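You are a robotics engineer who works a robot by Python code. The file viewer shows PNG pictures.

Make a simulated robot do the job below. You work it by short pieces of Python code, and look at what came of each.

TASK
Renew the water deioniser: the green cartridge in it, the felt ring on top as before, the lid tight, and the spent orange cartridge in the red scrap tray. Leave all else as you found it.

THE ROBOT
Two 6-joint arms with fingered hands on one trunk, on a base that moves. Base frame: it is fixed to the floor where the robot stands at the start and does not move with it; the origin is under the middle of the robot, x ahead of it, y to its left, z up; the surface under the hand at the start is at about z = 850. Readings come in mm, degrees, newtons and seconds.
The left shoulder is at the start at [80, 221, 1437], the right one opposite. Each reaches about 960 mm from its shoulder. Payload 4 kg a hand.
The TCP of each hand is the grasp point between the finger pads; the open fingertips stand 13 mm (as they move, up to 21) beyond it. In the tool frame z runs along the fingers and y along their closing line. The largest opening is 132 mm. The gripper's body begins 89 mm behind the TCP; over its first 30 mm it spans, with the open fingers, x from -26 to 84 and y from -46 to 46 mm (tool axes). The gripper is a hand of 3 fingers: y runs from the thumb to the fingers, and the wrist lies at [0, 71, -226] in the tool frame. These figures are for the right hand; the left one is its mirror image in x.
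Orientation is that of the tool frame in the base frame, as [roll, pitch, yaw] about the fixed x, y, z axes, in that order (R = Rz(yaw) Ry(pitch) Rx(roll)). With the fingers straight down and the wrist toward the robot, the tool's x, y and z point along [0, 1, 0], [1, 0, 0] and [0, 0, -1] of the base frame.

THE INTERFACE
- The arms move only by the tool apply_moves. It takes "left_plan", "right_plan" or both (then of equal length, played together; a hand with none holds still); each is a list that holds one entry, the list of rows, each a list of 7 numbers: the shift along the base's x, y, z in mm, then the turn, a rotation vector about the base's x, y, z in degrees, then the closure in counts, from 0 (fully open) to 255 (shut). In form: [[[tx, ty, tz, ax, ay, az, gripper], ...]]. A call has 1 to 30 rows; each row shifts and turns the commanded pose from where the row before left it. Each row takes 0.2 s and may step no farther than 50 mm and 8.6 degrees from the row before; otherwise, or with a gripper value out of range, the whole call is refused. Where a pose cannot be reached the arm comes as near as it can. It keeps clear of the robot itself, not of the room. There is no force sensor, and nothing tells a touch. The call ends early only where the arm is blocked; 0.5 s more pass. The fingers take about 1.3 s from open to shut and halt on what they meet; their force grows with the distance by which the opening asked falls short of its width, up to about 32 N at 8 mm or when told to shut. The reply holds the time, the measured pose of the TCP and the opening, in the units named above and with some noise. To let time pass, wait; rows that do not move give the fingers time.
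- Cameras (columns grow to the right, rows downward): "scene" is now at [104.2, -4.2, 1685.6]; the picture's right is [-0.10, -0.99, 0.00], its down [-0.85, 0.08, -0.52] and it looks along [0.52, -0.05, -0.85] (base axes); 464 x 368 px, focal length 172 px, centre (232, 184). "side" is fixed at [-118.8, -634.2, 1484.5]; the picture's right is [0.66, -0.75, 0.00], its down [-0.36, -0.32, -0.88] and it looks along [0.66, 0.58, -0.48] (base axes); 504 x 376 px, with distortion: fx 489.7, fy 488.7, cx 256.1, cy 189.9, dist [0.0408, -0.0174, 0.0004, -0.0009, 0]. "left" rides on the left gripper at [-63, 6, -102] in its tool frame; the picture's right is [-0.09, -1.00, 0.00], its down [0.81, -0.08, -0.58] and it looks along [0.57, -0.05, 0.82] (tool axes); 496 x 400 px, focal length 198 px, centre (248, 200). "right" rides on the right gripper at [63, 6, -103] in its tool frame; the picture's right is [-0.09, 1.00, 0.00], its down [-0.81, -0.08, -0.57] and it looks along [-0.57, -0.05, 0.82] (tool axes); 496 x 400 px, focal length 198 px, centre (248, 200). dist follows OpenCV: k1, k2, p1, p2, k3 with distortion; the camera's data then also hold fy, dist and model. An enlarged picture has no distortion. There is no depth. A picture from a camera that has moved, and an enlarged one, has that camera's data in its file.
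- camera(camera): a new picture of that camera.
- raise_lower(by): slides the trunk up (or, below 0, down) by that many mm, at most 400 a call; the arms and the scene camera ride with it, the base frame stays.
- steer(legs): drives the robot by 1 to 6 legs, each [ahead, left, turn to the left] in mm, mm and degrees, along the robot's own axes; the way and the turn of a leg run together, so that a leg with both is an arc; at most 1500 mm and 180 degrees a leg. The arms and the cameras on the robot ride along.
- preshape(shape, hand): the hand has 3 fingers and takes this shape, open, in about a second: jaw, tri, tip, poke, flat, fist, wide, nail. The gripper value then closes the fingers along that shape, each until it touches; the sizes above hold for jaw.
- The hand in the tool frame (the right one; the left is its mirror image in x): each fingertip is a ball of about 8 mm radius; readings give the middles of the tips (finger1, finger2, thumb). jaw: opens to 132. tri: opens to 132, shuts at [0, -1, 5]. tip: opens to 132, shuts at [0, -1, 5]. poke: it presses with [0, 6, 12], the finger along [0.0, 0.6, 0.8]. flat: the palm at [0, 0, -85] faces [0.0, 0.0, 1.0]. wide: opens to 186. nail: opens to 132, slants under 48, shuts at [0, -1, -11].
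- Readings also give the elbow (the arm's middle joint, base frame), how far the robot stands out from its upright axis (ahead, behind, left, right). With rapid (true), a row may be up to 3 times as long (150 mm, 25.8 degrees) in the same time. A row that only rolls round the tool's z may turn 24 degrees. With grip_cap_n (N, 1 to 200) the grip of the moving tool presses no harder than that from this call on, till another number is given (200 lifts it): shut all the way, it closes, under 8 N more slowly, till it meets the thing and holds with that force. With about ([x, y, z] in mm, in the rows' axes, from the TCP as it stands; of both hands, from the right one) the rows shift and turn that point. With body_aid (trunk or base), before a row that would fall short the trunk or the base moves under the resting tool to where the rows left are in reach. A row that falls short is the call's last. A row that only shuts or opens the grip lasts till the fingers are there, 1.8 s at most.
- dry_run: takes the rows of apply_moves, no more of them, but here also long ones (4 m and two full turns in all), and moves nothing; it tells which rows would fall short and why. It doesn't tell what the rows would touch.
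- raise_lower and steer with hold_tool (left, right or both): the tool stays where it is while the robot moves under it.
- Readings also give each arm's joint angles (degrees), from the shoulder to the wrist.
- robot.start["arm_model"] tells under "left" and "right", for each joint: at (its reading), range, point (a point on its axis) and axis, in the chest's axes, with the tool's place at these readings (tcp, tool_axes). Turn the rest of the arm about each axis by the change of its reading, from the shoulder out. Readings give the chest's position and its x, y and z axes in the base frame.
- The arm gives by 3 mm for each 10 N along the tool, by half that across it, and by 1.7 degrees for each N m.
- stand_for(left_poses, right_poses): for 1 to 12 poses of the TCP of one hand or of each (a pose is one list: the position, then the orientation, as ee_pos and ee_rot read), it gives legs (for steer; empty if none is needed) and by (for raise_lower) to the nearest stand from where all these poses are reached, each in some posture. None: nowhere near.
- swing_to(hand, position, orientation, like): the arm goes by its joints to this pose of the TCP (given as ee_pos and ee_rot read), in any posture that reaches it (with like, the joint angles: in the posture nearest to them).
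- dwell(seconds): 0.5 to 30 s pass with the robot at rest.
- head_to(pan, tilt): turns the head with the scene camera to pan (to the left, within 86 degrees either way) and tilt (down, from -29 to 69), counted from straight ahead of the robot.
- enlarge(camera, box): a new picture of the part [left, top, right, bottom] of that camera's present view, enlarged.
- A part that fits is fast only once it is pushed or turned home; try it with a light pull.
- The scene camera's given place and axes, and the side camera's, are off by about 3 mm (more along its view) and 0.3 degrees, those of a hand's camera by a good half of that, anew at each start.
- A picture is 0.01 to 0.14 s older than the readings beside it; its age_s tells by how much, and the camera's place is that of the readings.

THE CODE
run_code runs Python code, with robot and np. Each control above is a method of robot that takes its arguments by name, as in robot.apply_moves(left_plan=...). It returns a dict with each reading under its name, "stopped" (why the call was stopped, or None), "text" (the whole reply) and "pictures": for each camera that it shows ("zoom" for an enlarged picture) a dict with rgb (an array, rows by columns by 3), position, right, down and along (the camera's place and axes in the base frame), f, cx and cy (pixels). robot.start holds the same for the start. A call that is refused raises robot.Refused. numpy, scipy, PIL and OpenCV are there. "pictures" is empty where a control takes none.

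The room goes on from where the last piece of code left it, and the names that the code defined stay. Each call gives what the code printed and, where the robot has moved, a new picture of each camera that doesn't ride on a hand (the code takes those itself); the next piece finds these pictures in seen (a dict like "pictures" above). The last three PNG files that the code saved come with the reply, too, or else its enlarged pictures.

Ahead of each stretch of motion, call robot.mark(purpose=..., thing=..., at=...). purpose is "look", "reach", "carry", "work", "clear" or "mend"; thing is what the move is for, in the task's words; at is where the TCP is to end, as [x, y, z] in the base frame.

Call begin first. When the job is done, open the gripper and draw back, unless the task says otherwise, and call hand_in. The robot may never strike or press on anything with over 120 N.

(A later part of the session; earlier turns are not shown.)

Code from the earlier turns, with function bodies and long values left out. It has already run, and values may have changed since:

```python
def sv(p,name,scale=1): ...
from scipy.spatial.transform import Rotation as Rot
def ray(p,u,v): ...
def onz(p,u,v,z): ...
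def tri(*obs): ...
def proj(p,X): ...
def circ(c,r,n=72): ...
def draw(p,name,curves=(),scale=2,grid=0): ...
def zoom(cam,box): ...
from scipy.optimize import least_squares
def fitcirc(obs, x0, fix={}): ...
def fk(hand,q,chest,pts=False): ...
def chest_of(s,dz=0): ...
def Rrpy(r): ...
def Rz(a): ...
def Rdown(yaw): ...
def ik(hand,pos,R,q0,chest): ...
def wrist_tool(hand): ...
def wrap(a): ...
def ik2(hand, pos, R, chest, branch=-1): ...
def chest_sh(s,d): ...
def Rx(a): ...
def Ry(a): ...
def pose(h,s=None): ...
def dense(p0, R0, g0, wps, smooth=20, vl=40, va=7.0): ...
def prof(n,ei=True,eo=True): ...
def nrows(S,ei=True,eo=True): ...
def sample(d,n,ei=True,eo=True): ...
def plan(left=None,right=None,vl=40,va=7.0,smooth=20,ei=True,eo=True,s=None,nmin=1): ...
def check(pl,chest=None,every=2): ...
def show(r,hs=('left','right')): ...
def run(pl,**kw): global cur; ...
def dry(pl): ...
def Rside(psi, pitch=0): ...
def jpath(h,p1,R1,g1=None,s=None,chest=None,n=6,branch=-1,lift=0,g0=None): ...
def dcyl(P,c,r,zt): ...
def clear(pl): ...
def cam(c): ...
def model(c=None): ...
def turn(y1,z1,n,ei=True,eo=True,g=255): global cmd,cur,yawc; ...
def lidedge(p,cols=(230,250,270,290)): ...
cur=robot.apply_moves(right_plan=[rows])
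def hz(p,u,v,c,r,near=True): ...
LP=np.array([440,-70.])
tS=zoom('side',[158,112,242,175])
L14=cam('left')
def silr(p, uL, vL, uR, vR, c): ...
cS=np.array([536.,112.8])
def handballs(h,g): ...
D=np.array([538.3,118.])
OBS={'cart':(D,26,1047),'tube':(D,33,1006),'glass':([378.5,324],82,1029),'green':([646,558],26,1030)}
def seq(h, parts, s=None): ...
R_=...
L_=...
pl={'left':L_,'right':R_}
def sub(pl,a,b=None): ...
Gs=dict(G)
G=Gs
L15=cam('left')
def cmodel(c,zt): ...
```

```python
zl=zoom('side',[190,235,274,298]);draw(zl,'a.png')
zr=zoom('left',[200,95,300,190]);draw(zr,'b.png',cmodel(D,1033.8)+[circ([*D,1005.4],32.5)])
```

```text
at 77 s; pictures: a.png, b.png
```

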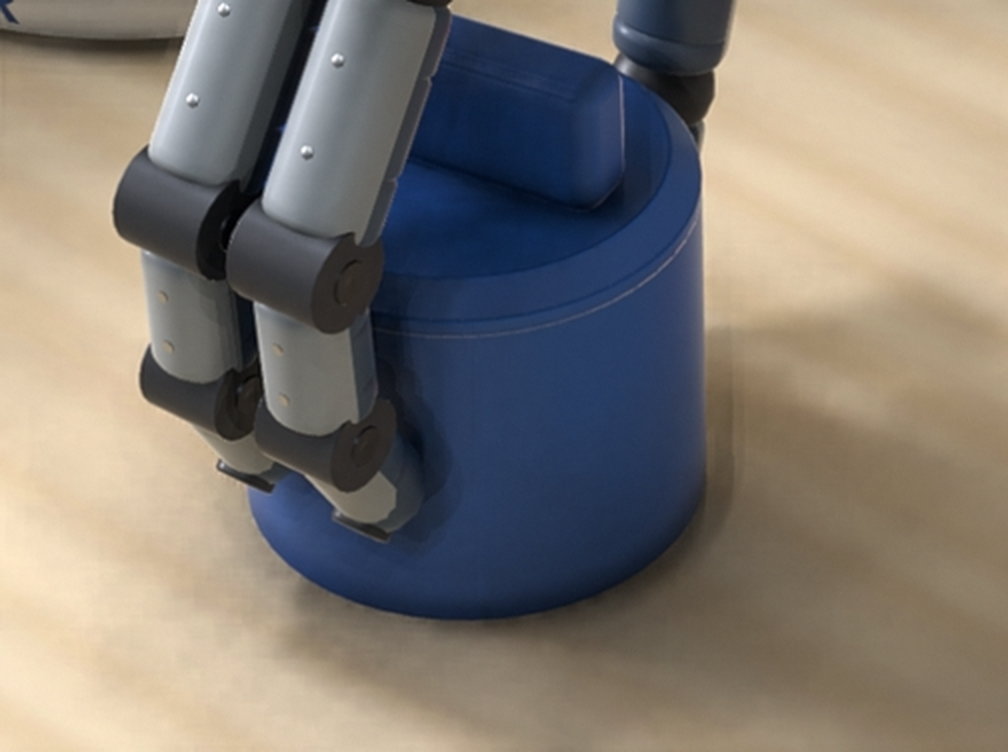

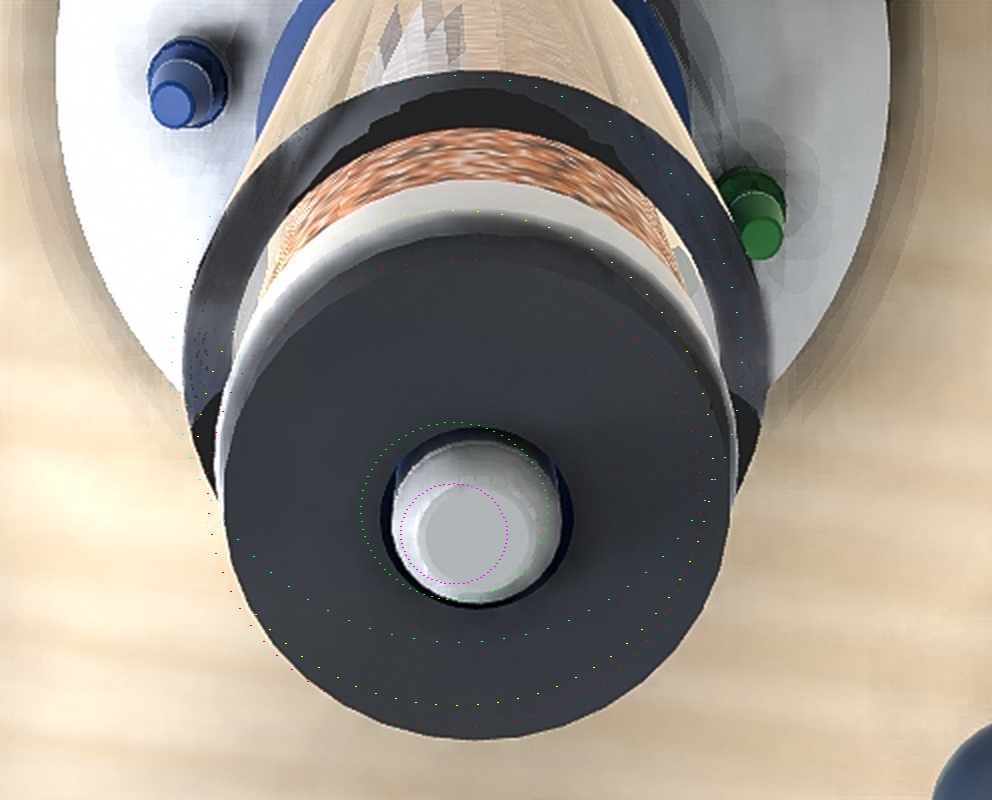

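```python
print(fitcirc([(zr,[(224,505),(731,505),(478,740),(300,672),(650,678)])],[538,118,1042.5,24],fix={2:1042.5}))
print(fitcirc([(zr,[(379,518),(574,518),(478,608),(478,427)])],[538,118,1042.5,9],fix={2:1042.5}))
print(fitcirc([(zr,[(183,350),(470,71),(773,340),(260,160),(690,162)])],[538,118,1005.4,32],fix={2:1005.4}))
c=np.array([437.2-2.3,-72.4-5.2]);print(silr(zl,248,495,706,470,c),hz(zl,480,619,c,39.2),hz(zl,480,336,c,39.2))
```

```text
(array([ 537.9,  115.6, 1042.5,   24.5]), array([ 0. , -0.1, -0.1,  0. ,  0.1]))
(array([ 538. ,  115.7, 1042.5,    9.3]), array([ 0.1,  0.1, -0.1, -0.1]))
(array([ 537.9,  115.6, 1005.4,   33.8]), array([-0.2, -0.1,  0.1,  0.3, -0.2]))
(np.float64(38.67), np.float64(2.62)) [ 405.3 -103.3  858.2] [ 406.3 -104.4  915.6]
at 77 s; pictures: none, as the robot has not moved
```

```python
D=np.array([538.0,116.0]);OBS['cart']=(D,26,1047);OBS['tube']=(D,33,1006);OBS['lid']=(np.array([437.2,-72.4]),39.5,939)
robot.mark(purpose='reach',thing='felt ring (left hand); right hand lets go of the lid',at=[*D,1046])
p,R=pose('right');RLID=(p.copy(),R.copy())
R_=seq('right',[([(p+[0,0,-0.8],None,255)],1,{}),('hold',3,55),([(p+[0,0,85],None,55),([505,-55,1065],Rdown(275),100)],9,dict(vl=35,smooth=20))])
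L_=seq('left',[('hold',4,None),([([538,116.3,1046.5],Rside(5,90),126)],9,dict(vl=20))])
pl={'left':L_,'right':R_};Gs=dict(G);G['right']=55;clear(sub(pl,3));G=Gs
run(pl);print(cur['left_fingertips'])
L16=zoom('left',[170,115,330,244]);draw(L16,'a.png',cmodel(D,1033.8))
R16=cam('right');draw(R16,'b.png',cmodel(D,1033.8))
draw(zoom('side',[158,112,242,175]),'c.png')
```

```text
left {'cart': (6, 8), 'tube': (27, 10), 'glass': (121, 10), 'green': (359, 10), 'lid': (165, 10), 'table': (182, 10), 'sign': (186, 10)}
right {'cart': (133, 8), 'tube': (132, 7), 'glass': (268, 0), 'green': (578, 10), 'lid': (10, 2), 'table': (21, 1), 'sign': (185, 0)}
hands 81 9
t 80.9 stopped None trunk [-839.0, 1.0]
  left [537.2, 115.7, 1045.0] [-179.9, 0.0, -174.8] open 66.3 q [-4.5, 11.0, 0.0, 93.2, 39.6, -94.6, 106.4]
  right [505.1, -54.0, 1066.5] [-180.0, -0.1, -84.9] open 80.2 q [-24.5, 2.3, 0.0, 107.3, -13.0, -71.7, -160.8]
[[-12.2, 41.2, 4.3], [11.9, 41.9, 5.0], [-0.7, -42.2, 3.6]]
at 81 s; pictures: scene, side, a.png, b.png, c.png
```

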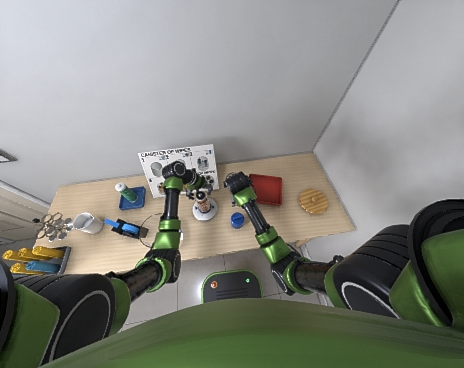

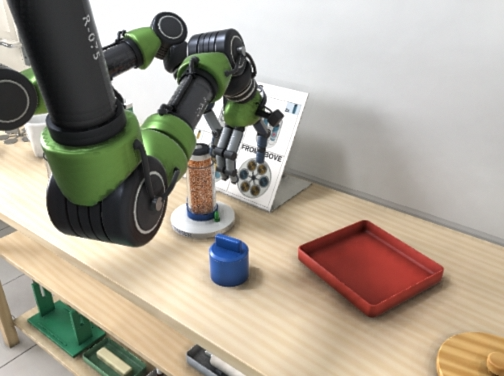

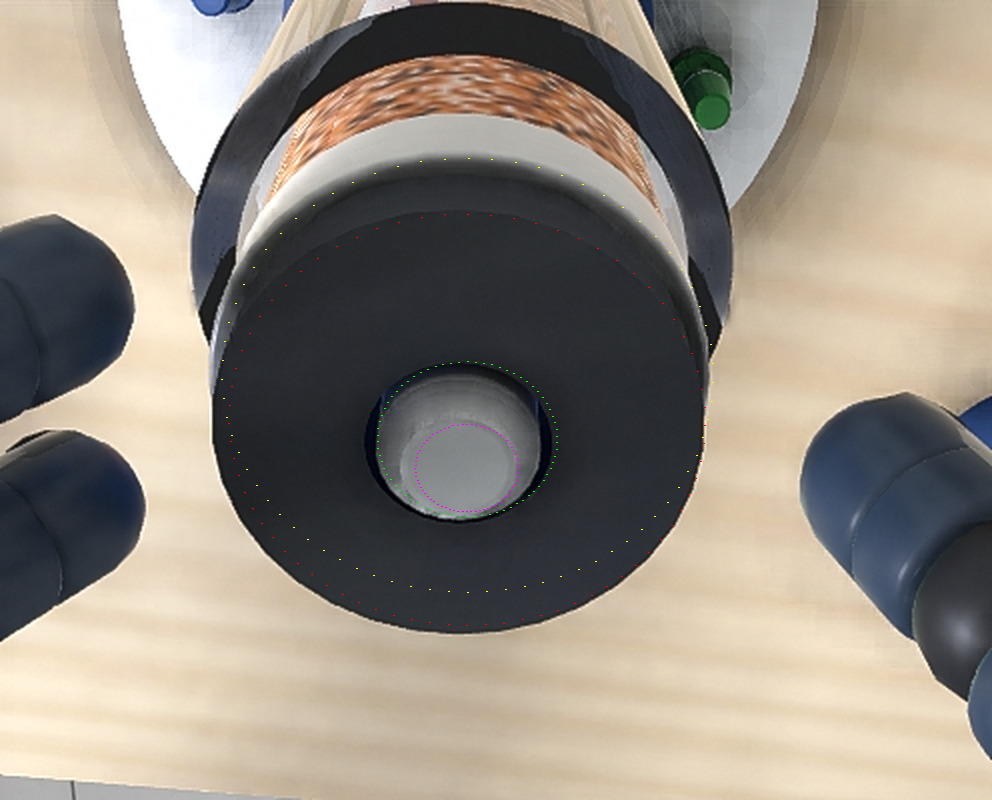

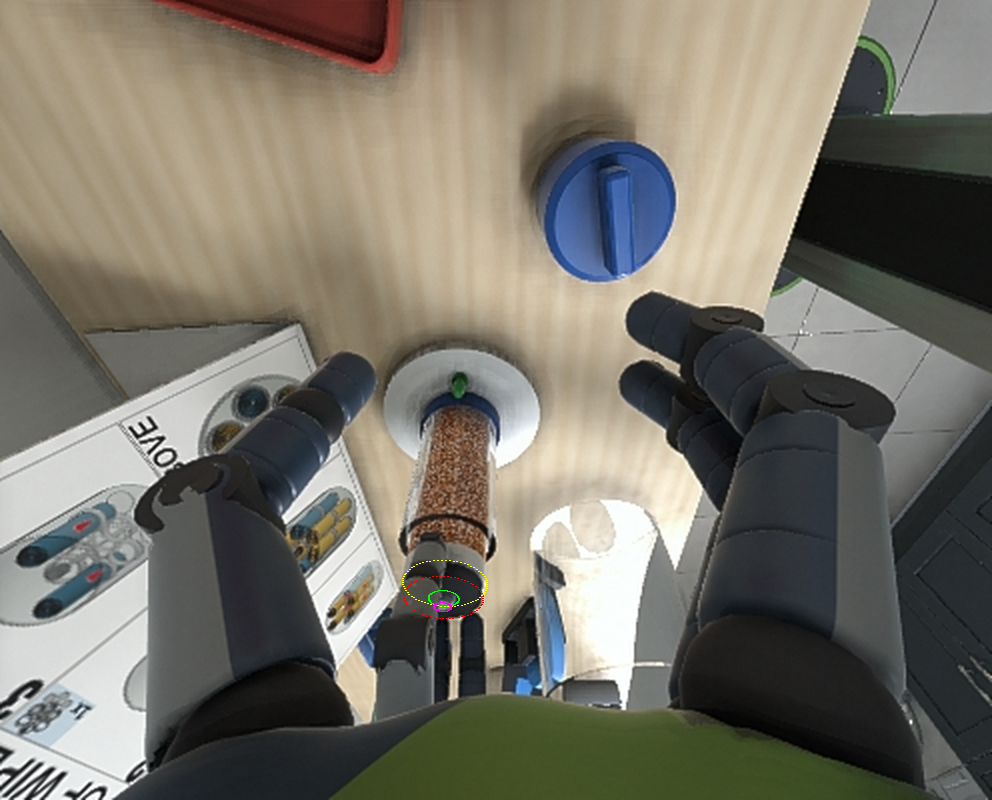

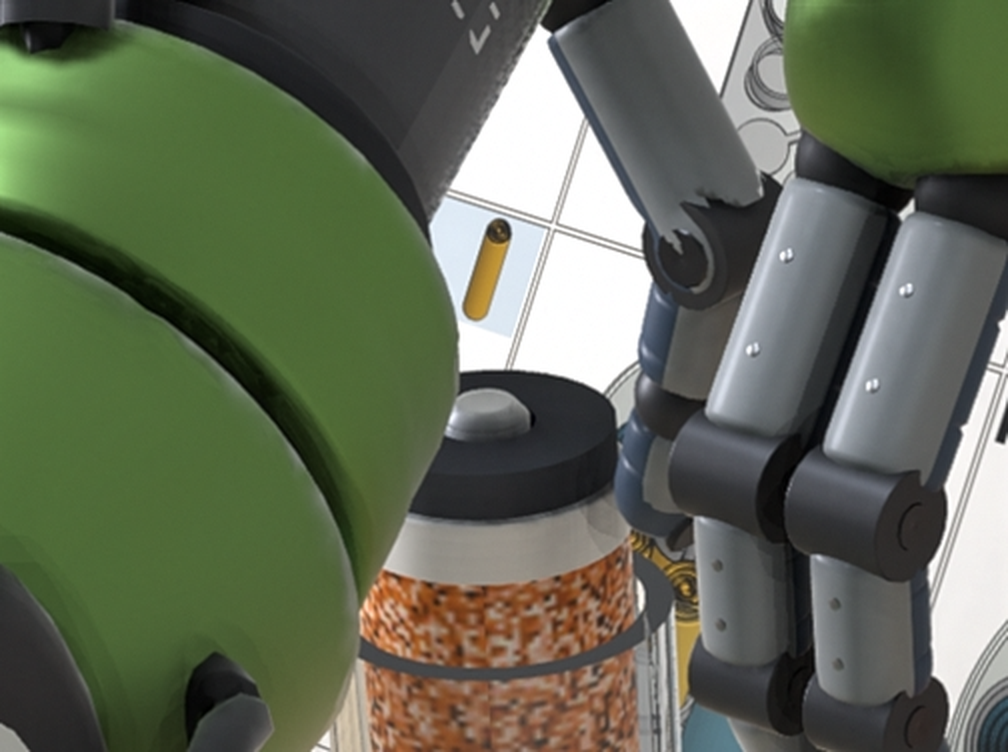

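```python
p,R=pose('left');th=p+R@np.array(cur['left_fingertips'][2]);print(th)
xy=th[:2]-D+cS
o,d=ray(tS,660/2,496/2);t=(xy-o[:2])@d[:2]/(d[:2]@d[:2]);X=o+t*d;print(X,'ring top 1047.8, cap top 1039.1 in this camera')
for r_ in (23.7,24.0):
  def res(x):
    return [np.hypot(*(onz(L16,u/2,v/2,x[2])[:2]-x[:2]))-r_ for u,v in [(213,420),(705,420),(465,633),(280,565),(640,565),(460,211)]]
  print(r_,least_squares(res,[538,116,1042.]).x)
tips=[p+R@np.array(t) for t in cur['left_fingertips']];print(proj(L16,tips)*2)
```

```text
[ 541.7   73.7 1041.5]
[ 539.5   70.7 1044.3] ring top 1047.8, cap top 1039.1 in this camera
23.7 [ 539.4  117.  1045.7]
24.0 [ 538.6  116.9 1044.4]
[[ 44.4 295.3]
 [ 65.1 502.1]
 [878.  470.4]]
at 81 s; pictures: none, as the robot has not moved
```

```python
cur=robot.apply_moves(left_plan=[[[0.5,0.3,1.7,0,0,0,135],[0,0,0,0,0,0,255]]],grip_cap_n=6);G['left']=255;show(cur,['left']);print(cur['left_fingertips'])
L17=zoom('left',[170,115,330,244]);draw(L17,'a.png');draw(zoom('side',[178,128,234,170]),'c.png')
```

```text
t 82.6 stopped None trunk [-839.0, 1.0]
  left [539.7, 115.2, 1047.4] [-179.9, 0.0, -174.8] open 40.6 q [-4.4, 11.2, 0.0, 93.2, 39.6, -94.8, 106.4]
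[[-12.3, 28.4, 5.0], [12.9, 29.5, 5.3], [-0.1, -27.7, 4.2]]
at 83 s; pictures: scene, side, a.png, c.png
```

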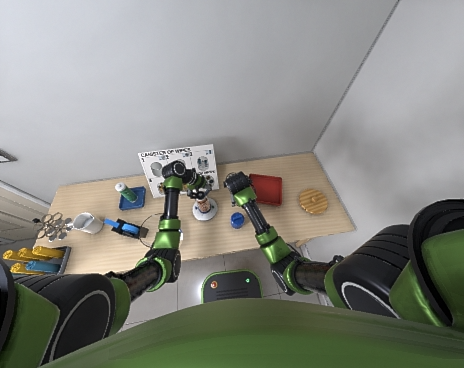

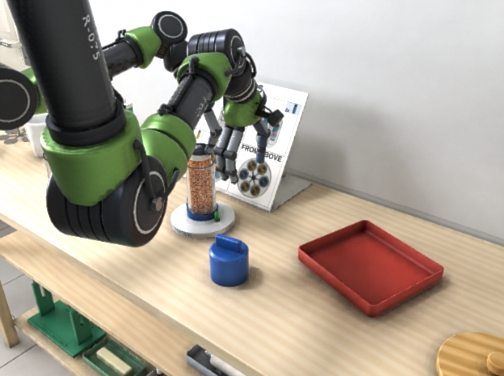

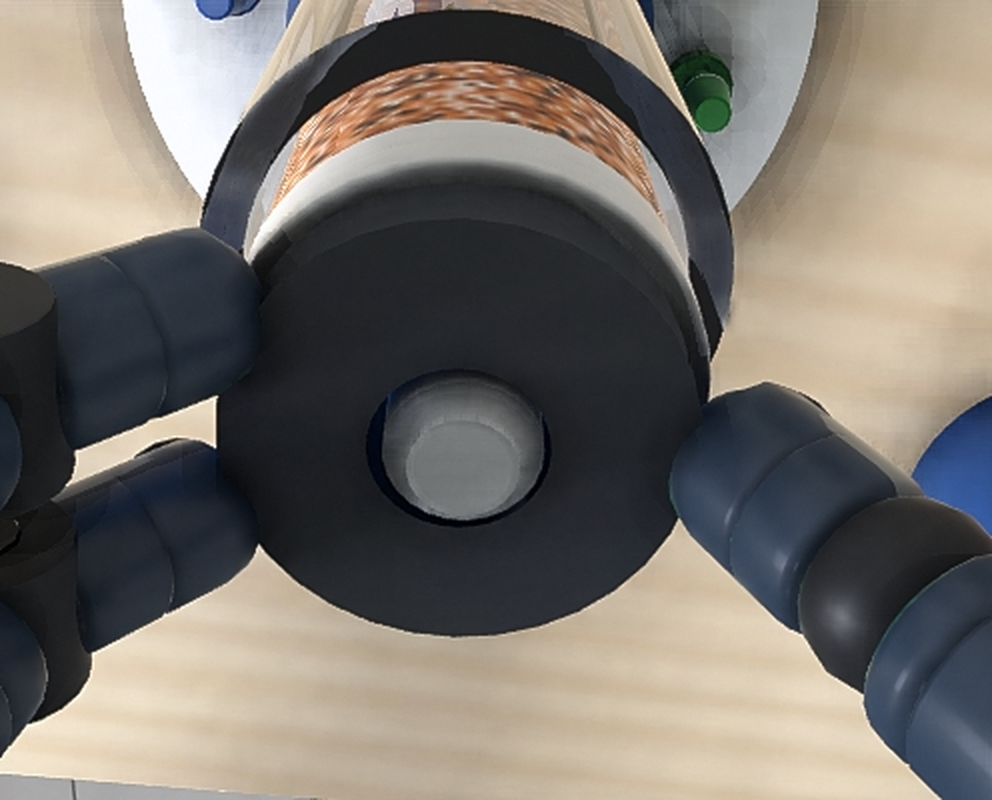

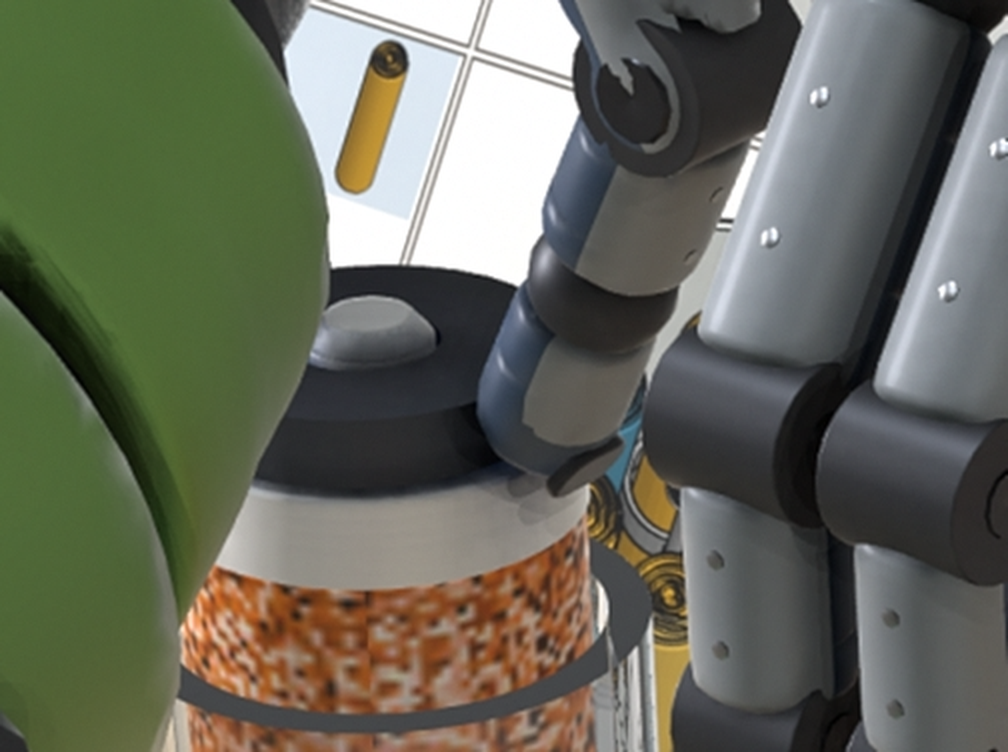

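```python
robot.mark(purpose='carry',thing='felt ring to the green cartridge',at=[646,558,1031])
cur=robot.apply_moves(left_plan=[[[0,0,4,0,0,0,255],[0,0,7,0,0,0,255],[0,0,10,0,0,0,255],[0,0,10,0,0,0,255]]]);show(cur,['left']);print(cur['left_fingertips'])
L18=zoom('left',[170,115,330,244]);draw(L18,'a.png');sR=zoom('side',[165,112,249,175]);draw(sR,'c.png')
R18=zoom('right',[170,260,280,349]);draw(R18,'b.png')
```

```text
t 84.0 stopped None trunk [-839.0, 1.0]
  left [538.9, 115.8, 1079.5] [-179.9, 0.0, -174.8] open 40.6 q [-4.4, 12.0, 0.0, 97.4, 40.0, -98.7, 109.7]
[[-12.3, 28.4, 5.0], [12.9, 29.5, 5.3], [-0.1, -27.7, 4.2]]
at 84 s; pictures: scene, side, a.png, c.png, b.png
```

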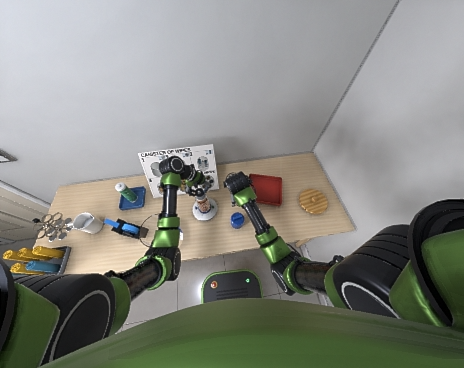

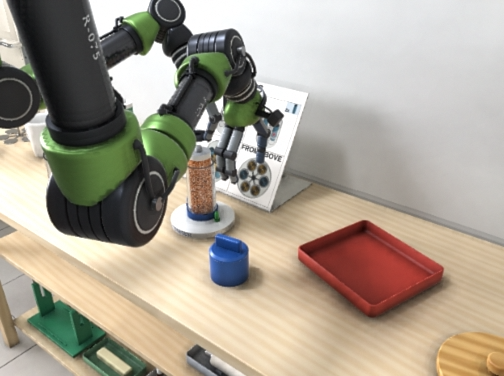

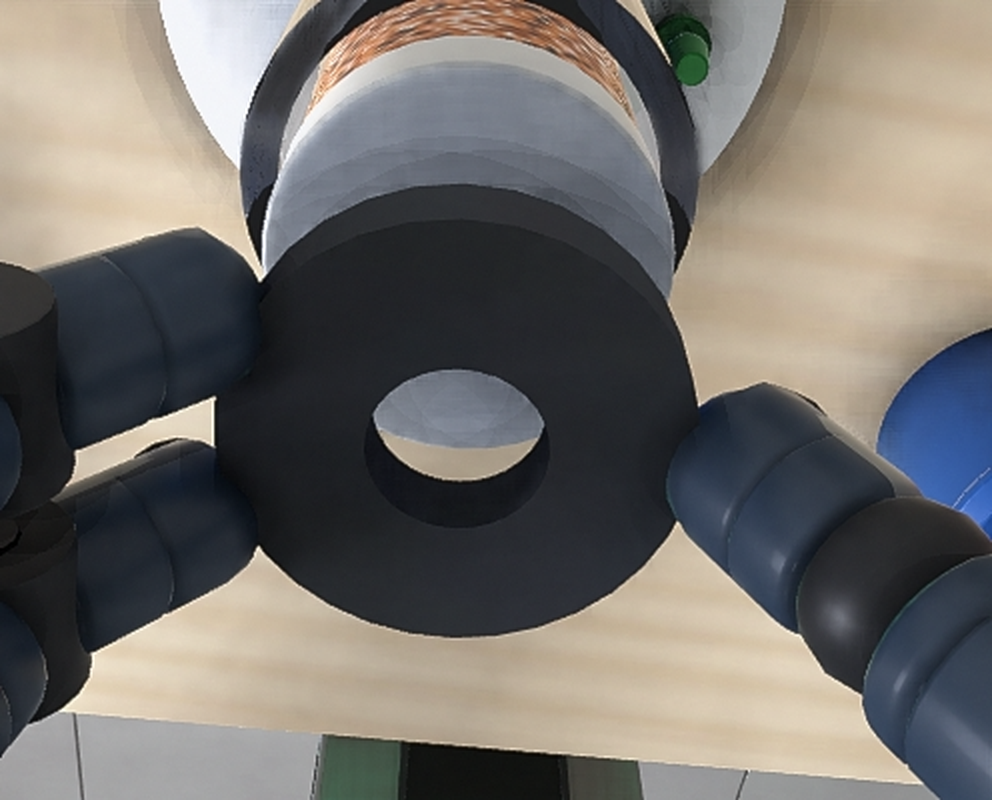

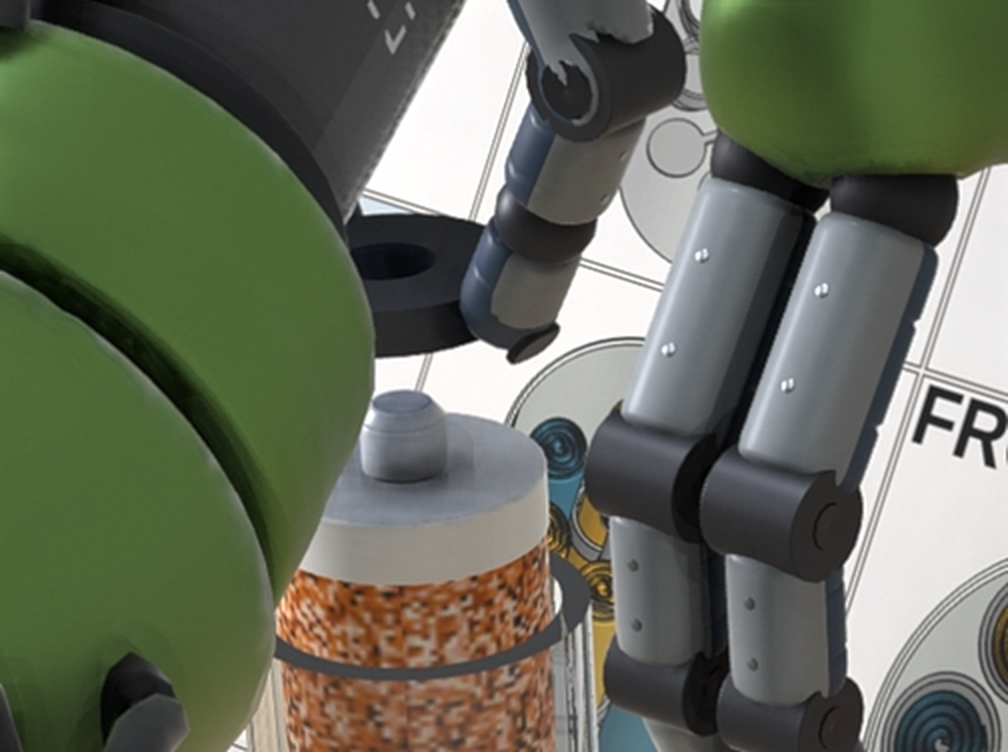

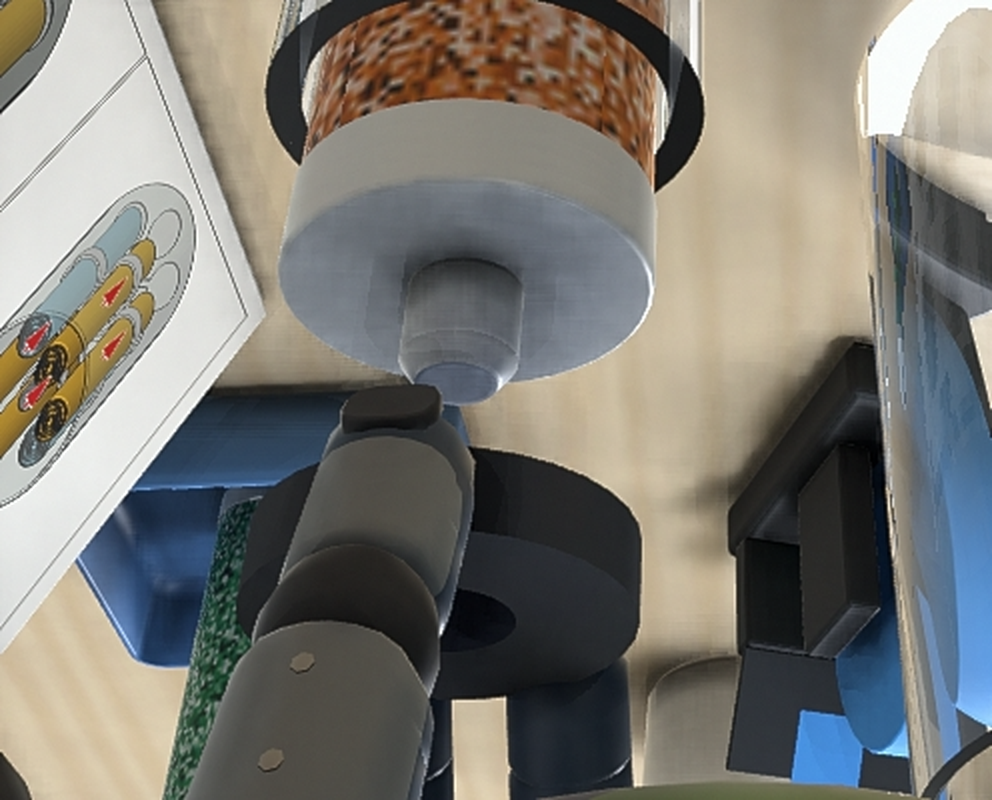

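```python
GC=np.array([646.,557.])
L_=seq('left',[([([560,240,1105],Rdown(195),255),([635,500,1100],Rdown(220),255),([*GC,1080],Rdown(225),255),([*GC,1063],Rdown(225),255)],17,dict(vl=40,smooth=20))])
R_=seq('right',[('hold',3,None),([([520,20,1090],Rdown(275),100),([*D,1092],Rdown(275),105),([*D,1031],Rdown(275),110)],14,dict(vl=30,smooth=12))])
pl={'left':L_,'right':R_};Gs=dict(G);check(pl,every=3);clear(pl);dry(pl)
for P in ([*GC,1012],[*GC,1080],[600,400,1190],[*D,1200],[*D,1030]): print(P,*ik2('left',P,Rdown(225),chest_of(cur)))
```

```text
left 17 rows
   0 [ 538.9  115.8 1079.5] W [ 532.5  186.6 1305. ] [ -4.2  12.7   0.   96.4  40.1 -98.7 109.4] 0.0 16
   3 [ 547.2  164.4 1089.5] W [ 536.1  234.4 1315. ] [   1.9   13.4    0.    97.1   40.7 -101.1  108.8] 0.0 14
   6 [ 566.4  261.8 1104.3] W [ 545.7  329.3 1329.9] [  13.2   17.2    0.    94.2   41.4 -103.9  107. ] 0.0 11
   9 [ 594.2  358.5 1102.7] W [ 562.8  421.8 1328.3] [  22.7   24.     0.    83.7   40.9 -101.2  104.4] 0.0 14
   12 [ 622.1  455.2 1100.8] W [ 580.9  512.6 1326.5] [ 30.3  33.5   0.   68.   40.  -95.4 101.6] 0.0 20
   15 [ 643.1  541.8 1082.4] W [ 594.3  593.  1308. ] [ 35.9  45.8   0.   42.9  39.8 -84.1  95.2] 0.0 31
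   17 [ 646.  557. 1063.] W [ 596.1  607.  1288.6] [ 36.8  50.7   0.   30.3  40.6 -78.   90.5] 0.0 28
right 17 rows
   0 [ 505.2  -53.9 1066.3] W [ 434.7  -59.8 1291.9] [ -24.5    2.7    0.   106.7  -13.1  -71.6 -160.8] 0.0 11
   3 [ 505.2  -53.9 1066.3] W [ 434.7  -59.8 1291.9] [ -24.5    2.7    0.   106.7  -13.1  -71.6 -160.8] 0.0 11
   6 [ 511.1  -24.6 1075.7] W [ 440.6  -30.6 1301.3] [ -27.9    5.8    0.   104.7  -15.2  -73.4 -157.8] 0.0 14
   9 [ 522.8   35.  1090.2] W [ 452.3   28.8 1315.8] [ -33.9   12.3    0.    98.7  -18.7  -75.6 -152.3] 0.0 20
   12 [ 534.4   96.6 1091.3] W [ 463.9   90.4 1317. ] [ -39.1   19.2    0.    89.1  -21.9  -74.8 -146.6] 0.0 25
   15 [ 538.   116.  1046.7] W [ 467.5  109.8 1272.3] [ -40.5   20.6    0.    79.5  -23.8  -67.8 -141.9] 0.0 30
   17 [ 538.  116. 1031.] W [ 467.5  109.8 1256.6] [ -40.5   20.5    0.    77.1  -24.2  -65.4 -140.8] 0.0 31
left {'cart': (18, 0), 'tube': (59, 0), 'glass': (114, 6), 'green': (19, 17), 'lid': (201, 0), 'table': (199, 17), 'sign': (108, 17)}
right {'cart': (11, 17), 'tube': (15, 17), 'glass': (133, 17), 'green': (402, 17), 'lid': (113, 0), 'table': (166, 17), 'sign': (149, 17)}
hands 82 0
every row is in reach
left fingertips at the last pose, as now bent (base frame): [[634.0, 586.0, 1057.0], [617.0, 569.0, 1057.0], [666.0, 537.0, 1058.0]]
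right fingertips at the last pose, as now bent (base frame): [[492.0, 100.0, 1023.0], [490.0, 124.0, 1023.0], [587.0, 120.0, 1025.0]]
[np.float64(646.0), np.float64(557.0), 1012] [ 36.8  55.8   0.   12.1  43.3 -68.2  81.3] 13.8 10
[np.float64(646.0), np.float64(557.0), 1080] [ 36.8  49.1   0.   36.3  40.1 -81.3  93.4] 0.0 34
[600, 400, 1190] [  26.1   28.2    0.    92.3   38.5 -102.1  123.6] 0.0 13
[np.float64(538.0), np.float64(116.0), 1200] [ -7.4  14.1   0.  116.4  23.3 -96.3 152.3] 0.0 19
[np.float64(538.0), np.float64(116.0), 1030] [ -7.5   5.    0.   97.8  24.6 -71.  141.1] 0.0 31
at 84 s; pictures: scene, side
```

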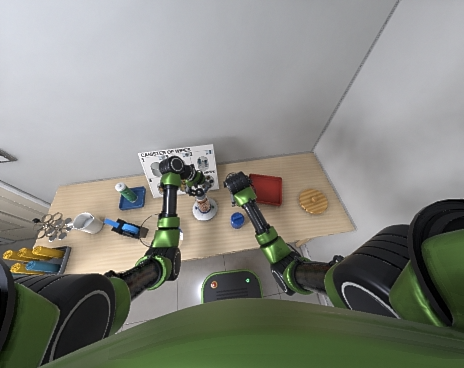

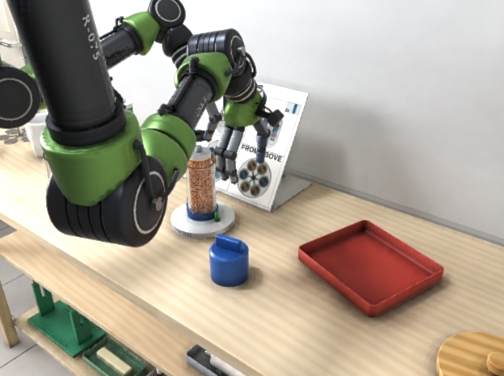

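```python
for P in ([*GC,1008],[*GC,1063],[*GC,1100]): print(P,*ik2('left',P,Rdown(255),chest_of(cur)))
L_=seq('left',[([([560,240,1105],Rdown(205),255),([635,500,1100],Rdown(247),255),([*GC,1080],Rdown(255),255),([*GC,1063],Rdown(255),255)],17,dict(vl=40,smooth=20))])
pl={'left':L_,'right':R_};clear(pl);t=robot.dry_run(left_plan=[L_[0]],right_plan=[R_[0]])['text'];print(t);assert 'every row' in t
run(pl)
L19=zoom('left',[170,115,330,244]);draw(L19,'a.png');sG=zoom('side',[92,72,176,135]);draw(sG,'c.png')
R19=zoom('right',[170,115,330,244]);draw(R19,'b.png',cmodel(D,1033.8)[2:])
```

```text
[np.float64(646.0), np.float64(557.0), 1008] [ 35.5  43.6   0.   34.4  36.7 -56.  114.5] 0.0 32
[np.float64(646.0), np.float64(557.0), 1063] [ 35.5  40.1   0.   50.2  32.9 -66.1 122.5] 0.0 48
[np.float64(646.0), np.float64(557.0), 1100] [ 35.5  39.7   0.   57.   31.5 -71.6 126.2] 0.0 43
left {'cart': (18, 0), 'tube': (59, 0), 'glass': (110, 6), 'green': (19, 17), 'lid': (201, 0), 'table': (199, 17), 'sign': (108, 14)}
right {'cart': (11, 17), 'tube': (15, 17), 'glass': (133, 17), 'green': (402, 17), 'lid': (113, 0), 'table': (166, 17), 'sign': (149, 17)}
hands 82 0
every row is in reach
left fingertips at the last pose, as now bent (base frame): [[621.0, 576.0, 1057.0], [615.0, 553.0, 1057.0], [673.0, 550.0, 1058.0]]
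right fingertips at the last pose, as now bent (base frame): [[492.0, 100.0, 1023.0], [490.0, 124.0, 1023.0], [587.0, 120.0, 1025.0]]
t 88.8 stopped None trunk [-839.0, 1.0]
  left [645.4, 557.4, 1062.2] [179.8, 0.0, -105.1] open 0.1 q [35.4, 38.8, 0.0, 53.0, 32.3, -67.4, 123.3]
  right [538.2, 116.9, 1029.1] [-180.0, -0.1, -84.9] open 77.0 q [-40.4, 19.9, 0.0, 78.1, -24.1, -65.5, -141.1]
at 90 s; pictures: scene, side, a.png, c.png, b.png
```

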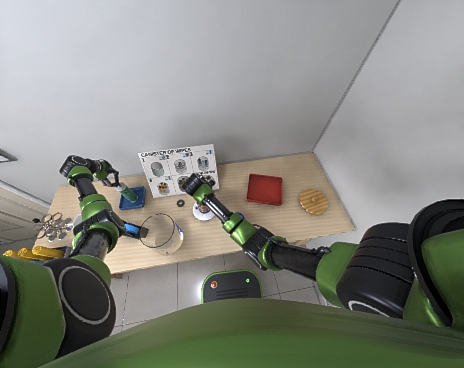

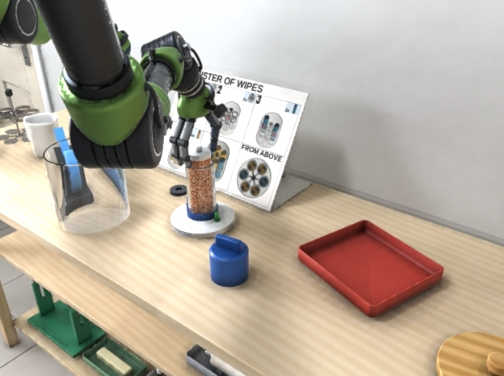

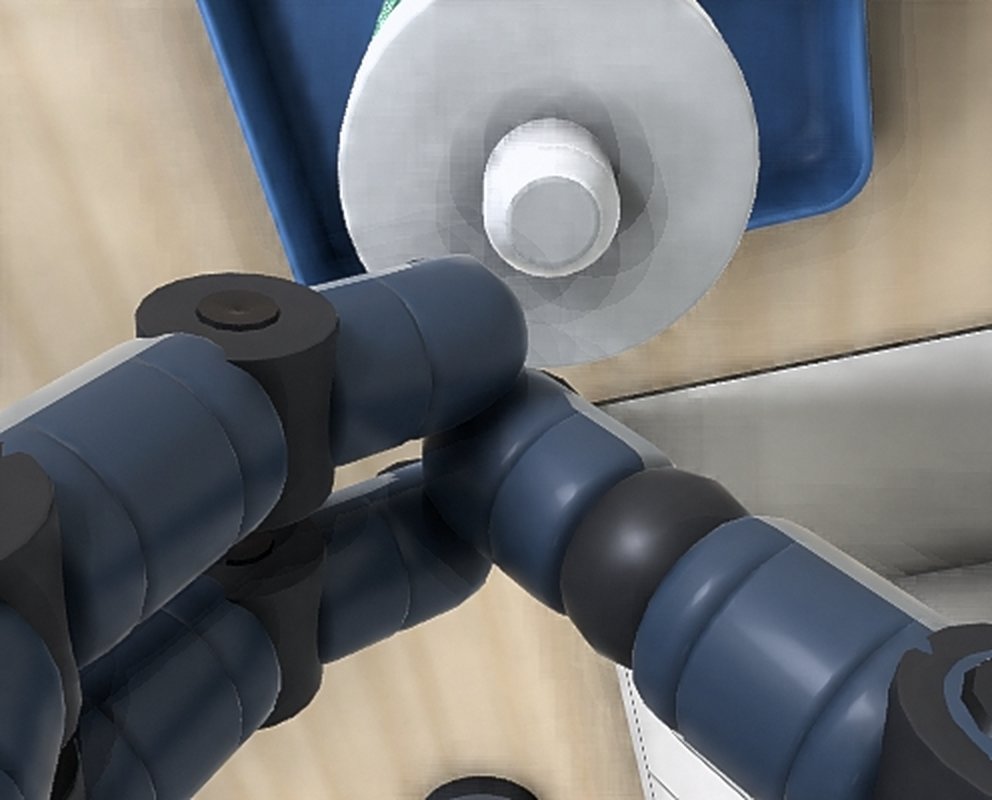

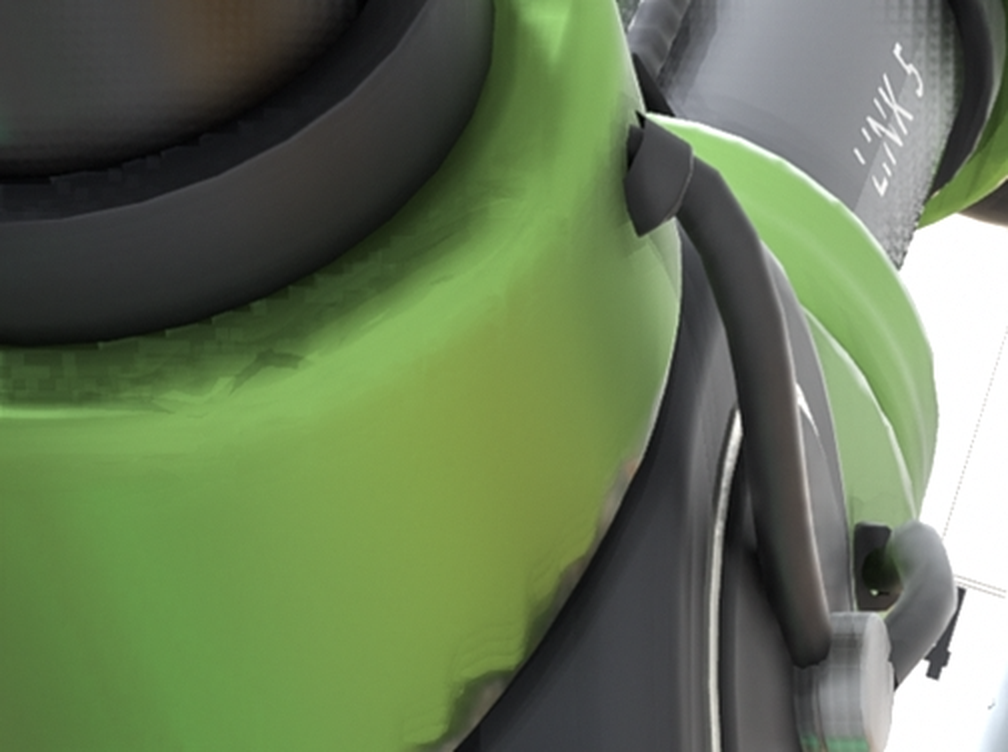

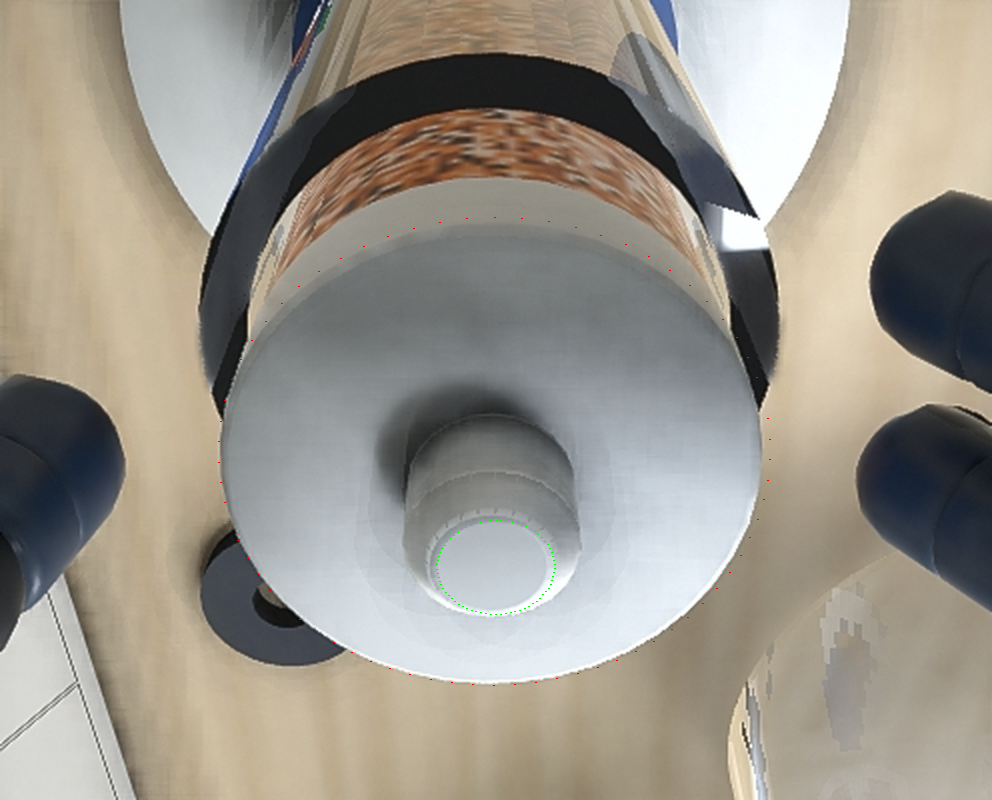

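```python
rs=zoom('side',[150,170,206,212]);draw(rs,'a.png')
rc=zoom('scene',[160,186,204,221]);draw(rc,'b.png')
L20=zoom('left',[190,90,330,203]);draw(L20,'c.png')
print(cur['left_fingertips'])
```

```text
[[-12.0, 4.1, 5.6], [11.6, 5.1, 4.8], [-0.1, -4.1, 2.7]]
at 93 s; pictures: a.png, b.png, c.png
```

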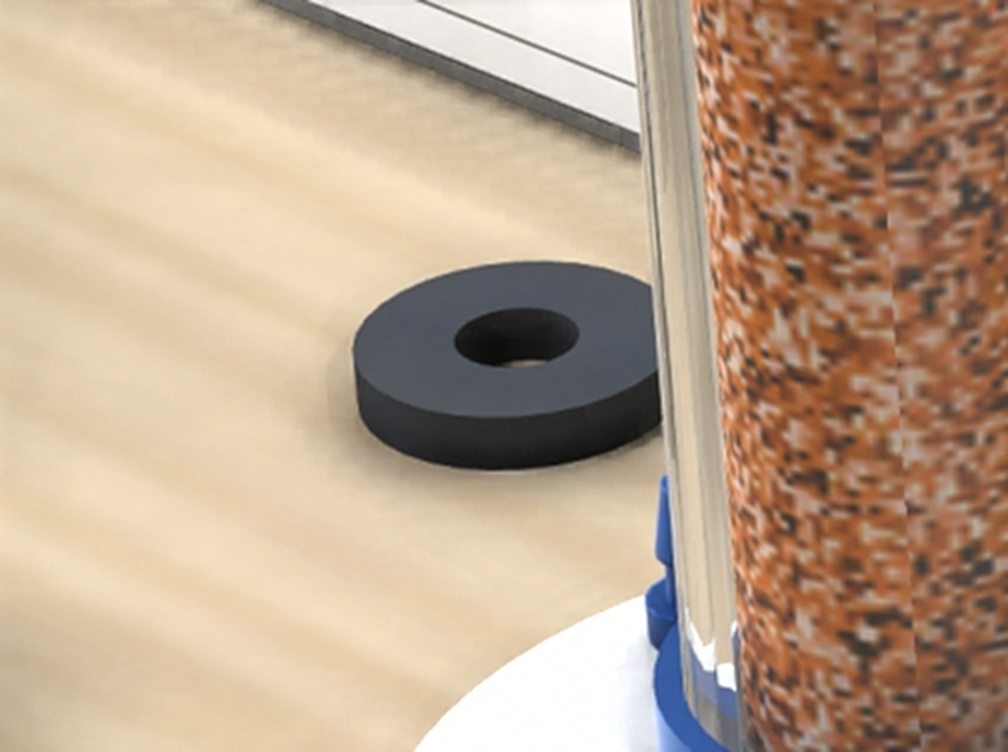

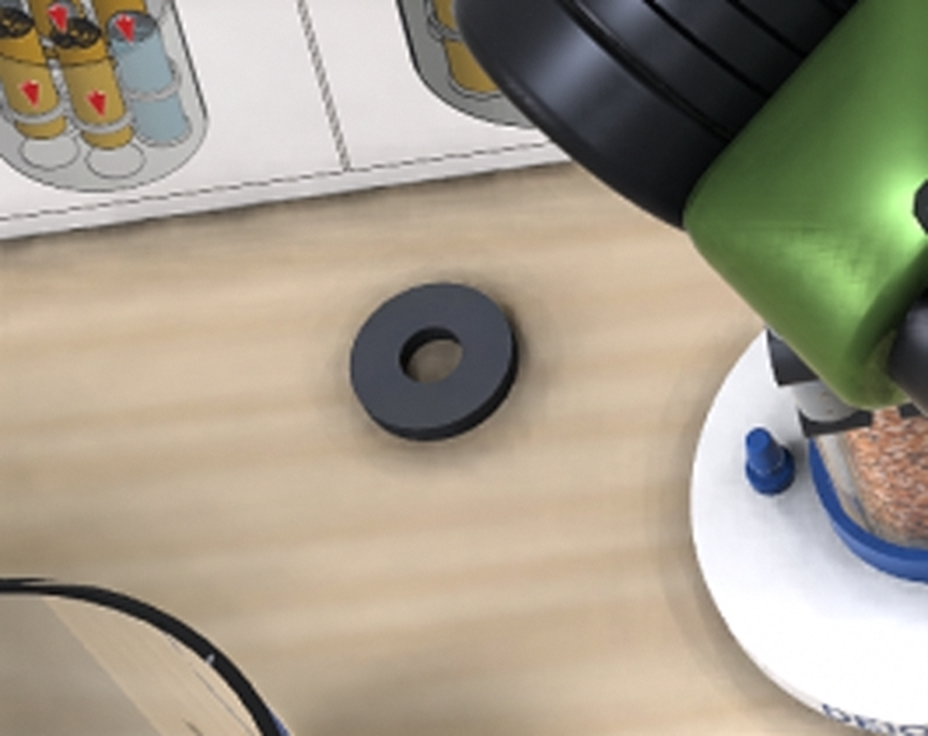

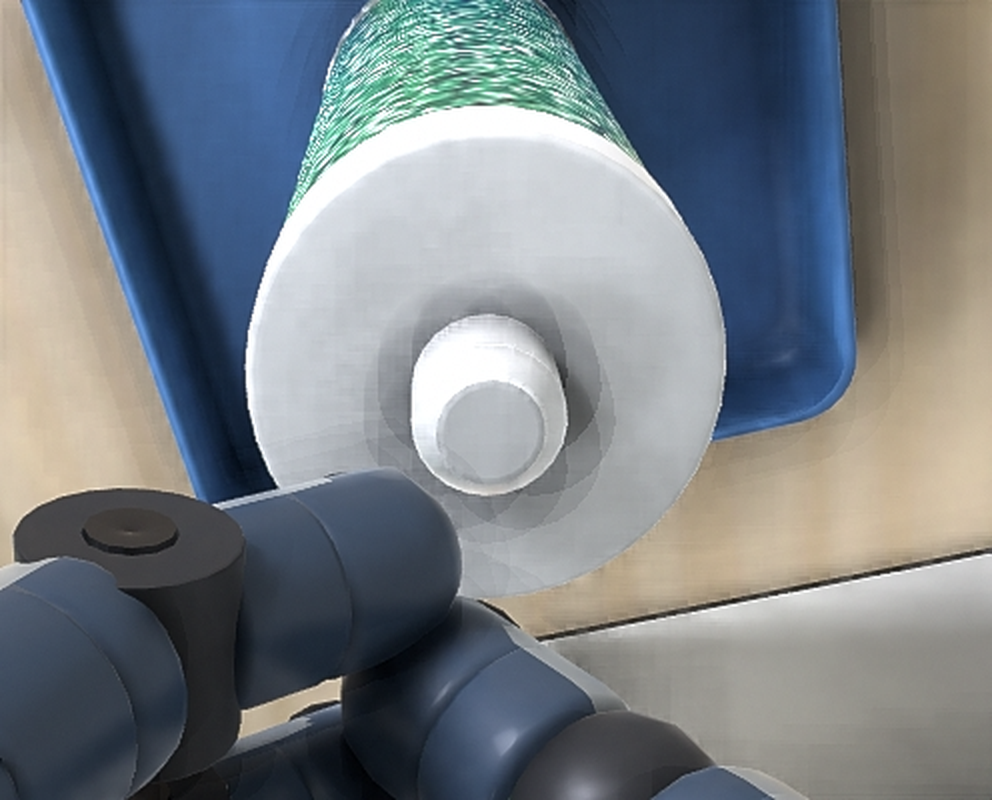

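```python
def fit_r(obs,r,x0):
    def res(x): return [np.hypot(*(onz(p,u/2,v/2,x[2])[:2]-x[:2]))-r for p,pts in obs for u,v in pts]
    s=least_squares(res,np.array(x0,float));return s.x.round(1),np.round(s.fun,1)
print('green cap',fit_r([(L20,[(247,370),(725,360),(490,597),(490,134),(650,530),(272,480),(320,200),(650,190)])],26,[646,557,1017]))
print('orange cap L18',fit_r([(L18,[(266,225),(672,262),(455,61),(470,447),(330,110),(600,112)])],26,[538,116,1034]))
print('orange cap R19',fit_r([(R19,[(223,450),(761,460),(490,683),(490,224),(330,640),(660,635),(300,300)])],26,[538,116,1034]))
print('ring',tri((rs,517/2,337/2),(rc,431/2,354/2)),tri((rs,517/2,337/2),(R19,283/2,598/2)))
X=tri((rs,517/2,337/2),(rc,431/2,354/2))[0]
print(hz(rs,500,415,X[:2],23.8),hz(rs,502,469,X[:2],23.8))
print(onz(R19,283/2,598/2,859.5))
```

```text
green cap (array([ 655.3,  565.3, 1015.1]), array([-0. ,  0.2, -0.3, -0.3,  0. ,  0.2,  0.1,  0.1]))
orange cap L18 (array([ 538. ,  116.9, 1033.1]), array([-0.1,  0.1,  0.2,  0. ,  0.1, -0.2]))
orange cap R19 (array([ 538.1,  117.9, 1031.3]), array([-0. , -0.2, -0.1,  0.3,  0.1,  0.1, -0.2]))
ring (array([591.3, 265.3, 865.1]), [1.0, 1.0]) (array([594. , 265.4, 863.8]), [1.3, 1.3])
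[574.7 248.3 865.8] [574.4 248.5 856.8]
[595.4 267.4 859.5]
at 93 s; pictures: none, as the robot has not moved
```

```python
GC=np.array([655.3,565.3]);OBS['green']=(GC,26,1029)
robot.mark(purpose='reach',thing='green cartridge (left hand) and orange cartridge (right hand)',at=[*GC,1012.5])
p,R=pose('right')
L_=seq('left',[('hold',1,110),([([*GC,1058],Rdown(255),110)],3,dict(vl=12,eo=False)),([([*GC,1012.5],Rdown(255),110)],6,dict(vl=18,ei=False))])
R_=seq('right',[('hold',5,255),([(p+[0,0,25],None,255)],5,dict(vl=10))])
pl={'left':L_,'right':R_};print([r[6] for r in L_[0]]);dry(pl)
run(pl,grip_cap_n=20);print(cur['right_fingertips'])
L21=zoom('left',[170,115,330,244]);draw(L21,'a.png',cmodel(GC,1015.3)[2:]);draw(zoom('side',[140,115,270,240]),'c.png')
R21=zoom('right',[170,115,330,244]);draw(R21,'b.png')
```

```text
[110, 110, 110, 110, 110, 110, 110, 110, 110, 110]
every row is in reach
left fingertips at the last pose, as now bent (base frame): [[655.0, 578.0, 1008.0], [648.0, 555.0, 1008.0], [660.0, 564.0, 1010.0]]
right fingertips at the last pose, as now bent (base frame): [[494.0, 100.0, 1049.0], [492.0, 124.0, 1050.0], [585.0, 120.0, 1050.0]]
t 97.5 stopped None trunk [-839.0, 1.0]
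  left [656.9, 566.3, 1012.6] [179.8, 0.0, -105.1] open 74.2 q [35.5, 45.7, 0.0, 32.1, 36.7, -55.8, 114.2]
  right [536.7, 115.6, 1054.9] [-180.0, -0.2, -84.9] open 44.4 q [-40.5, 20.0, 0.0, 82.2, -23.4, -69.4, -142.8]
[[12.8, 29.6, 4.6], [-12.3, 30.4, 5.2], [0.2, -30.7, 3.7]]
at 98 s; pictures: scene, side, a.png, c.png, b.png
```

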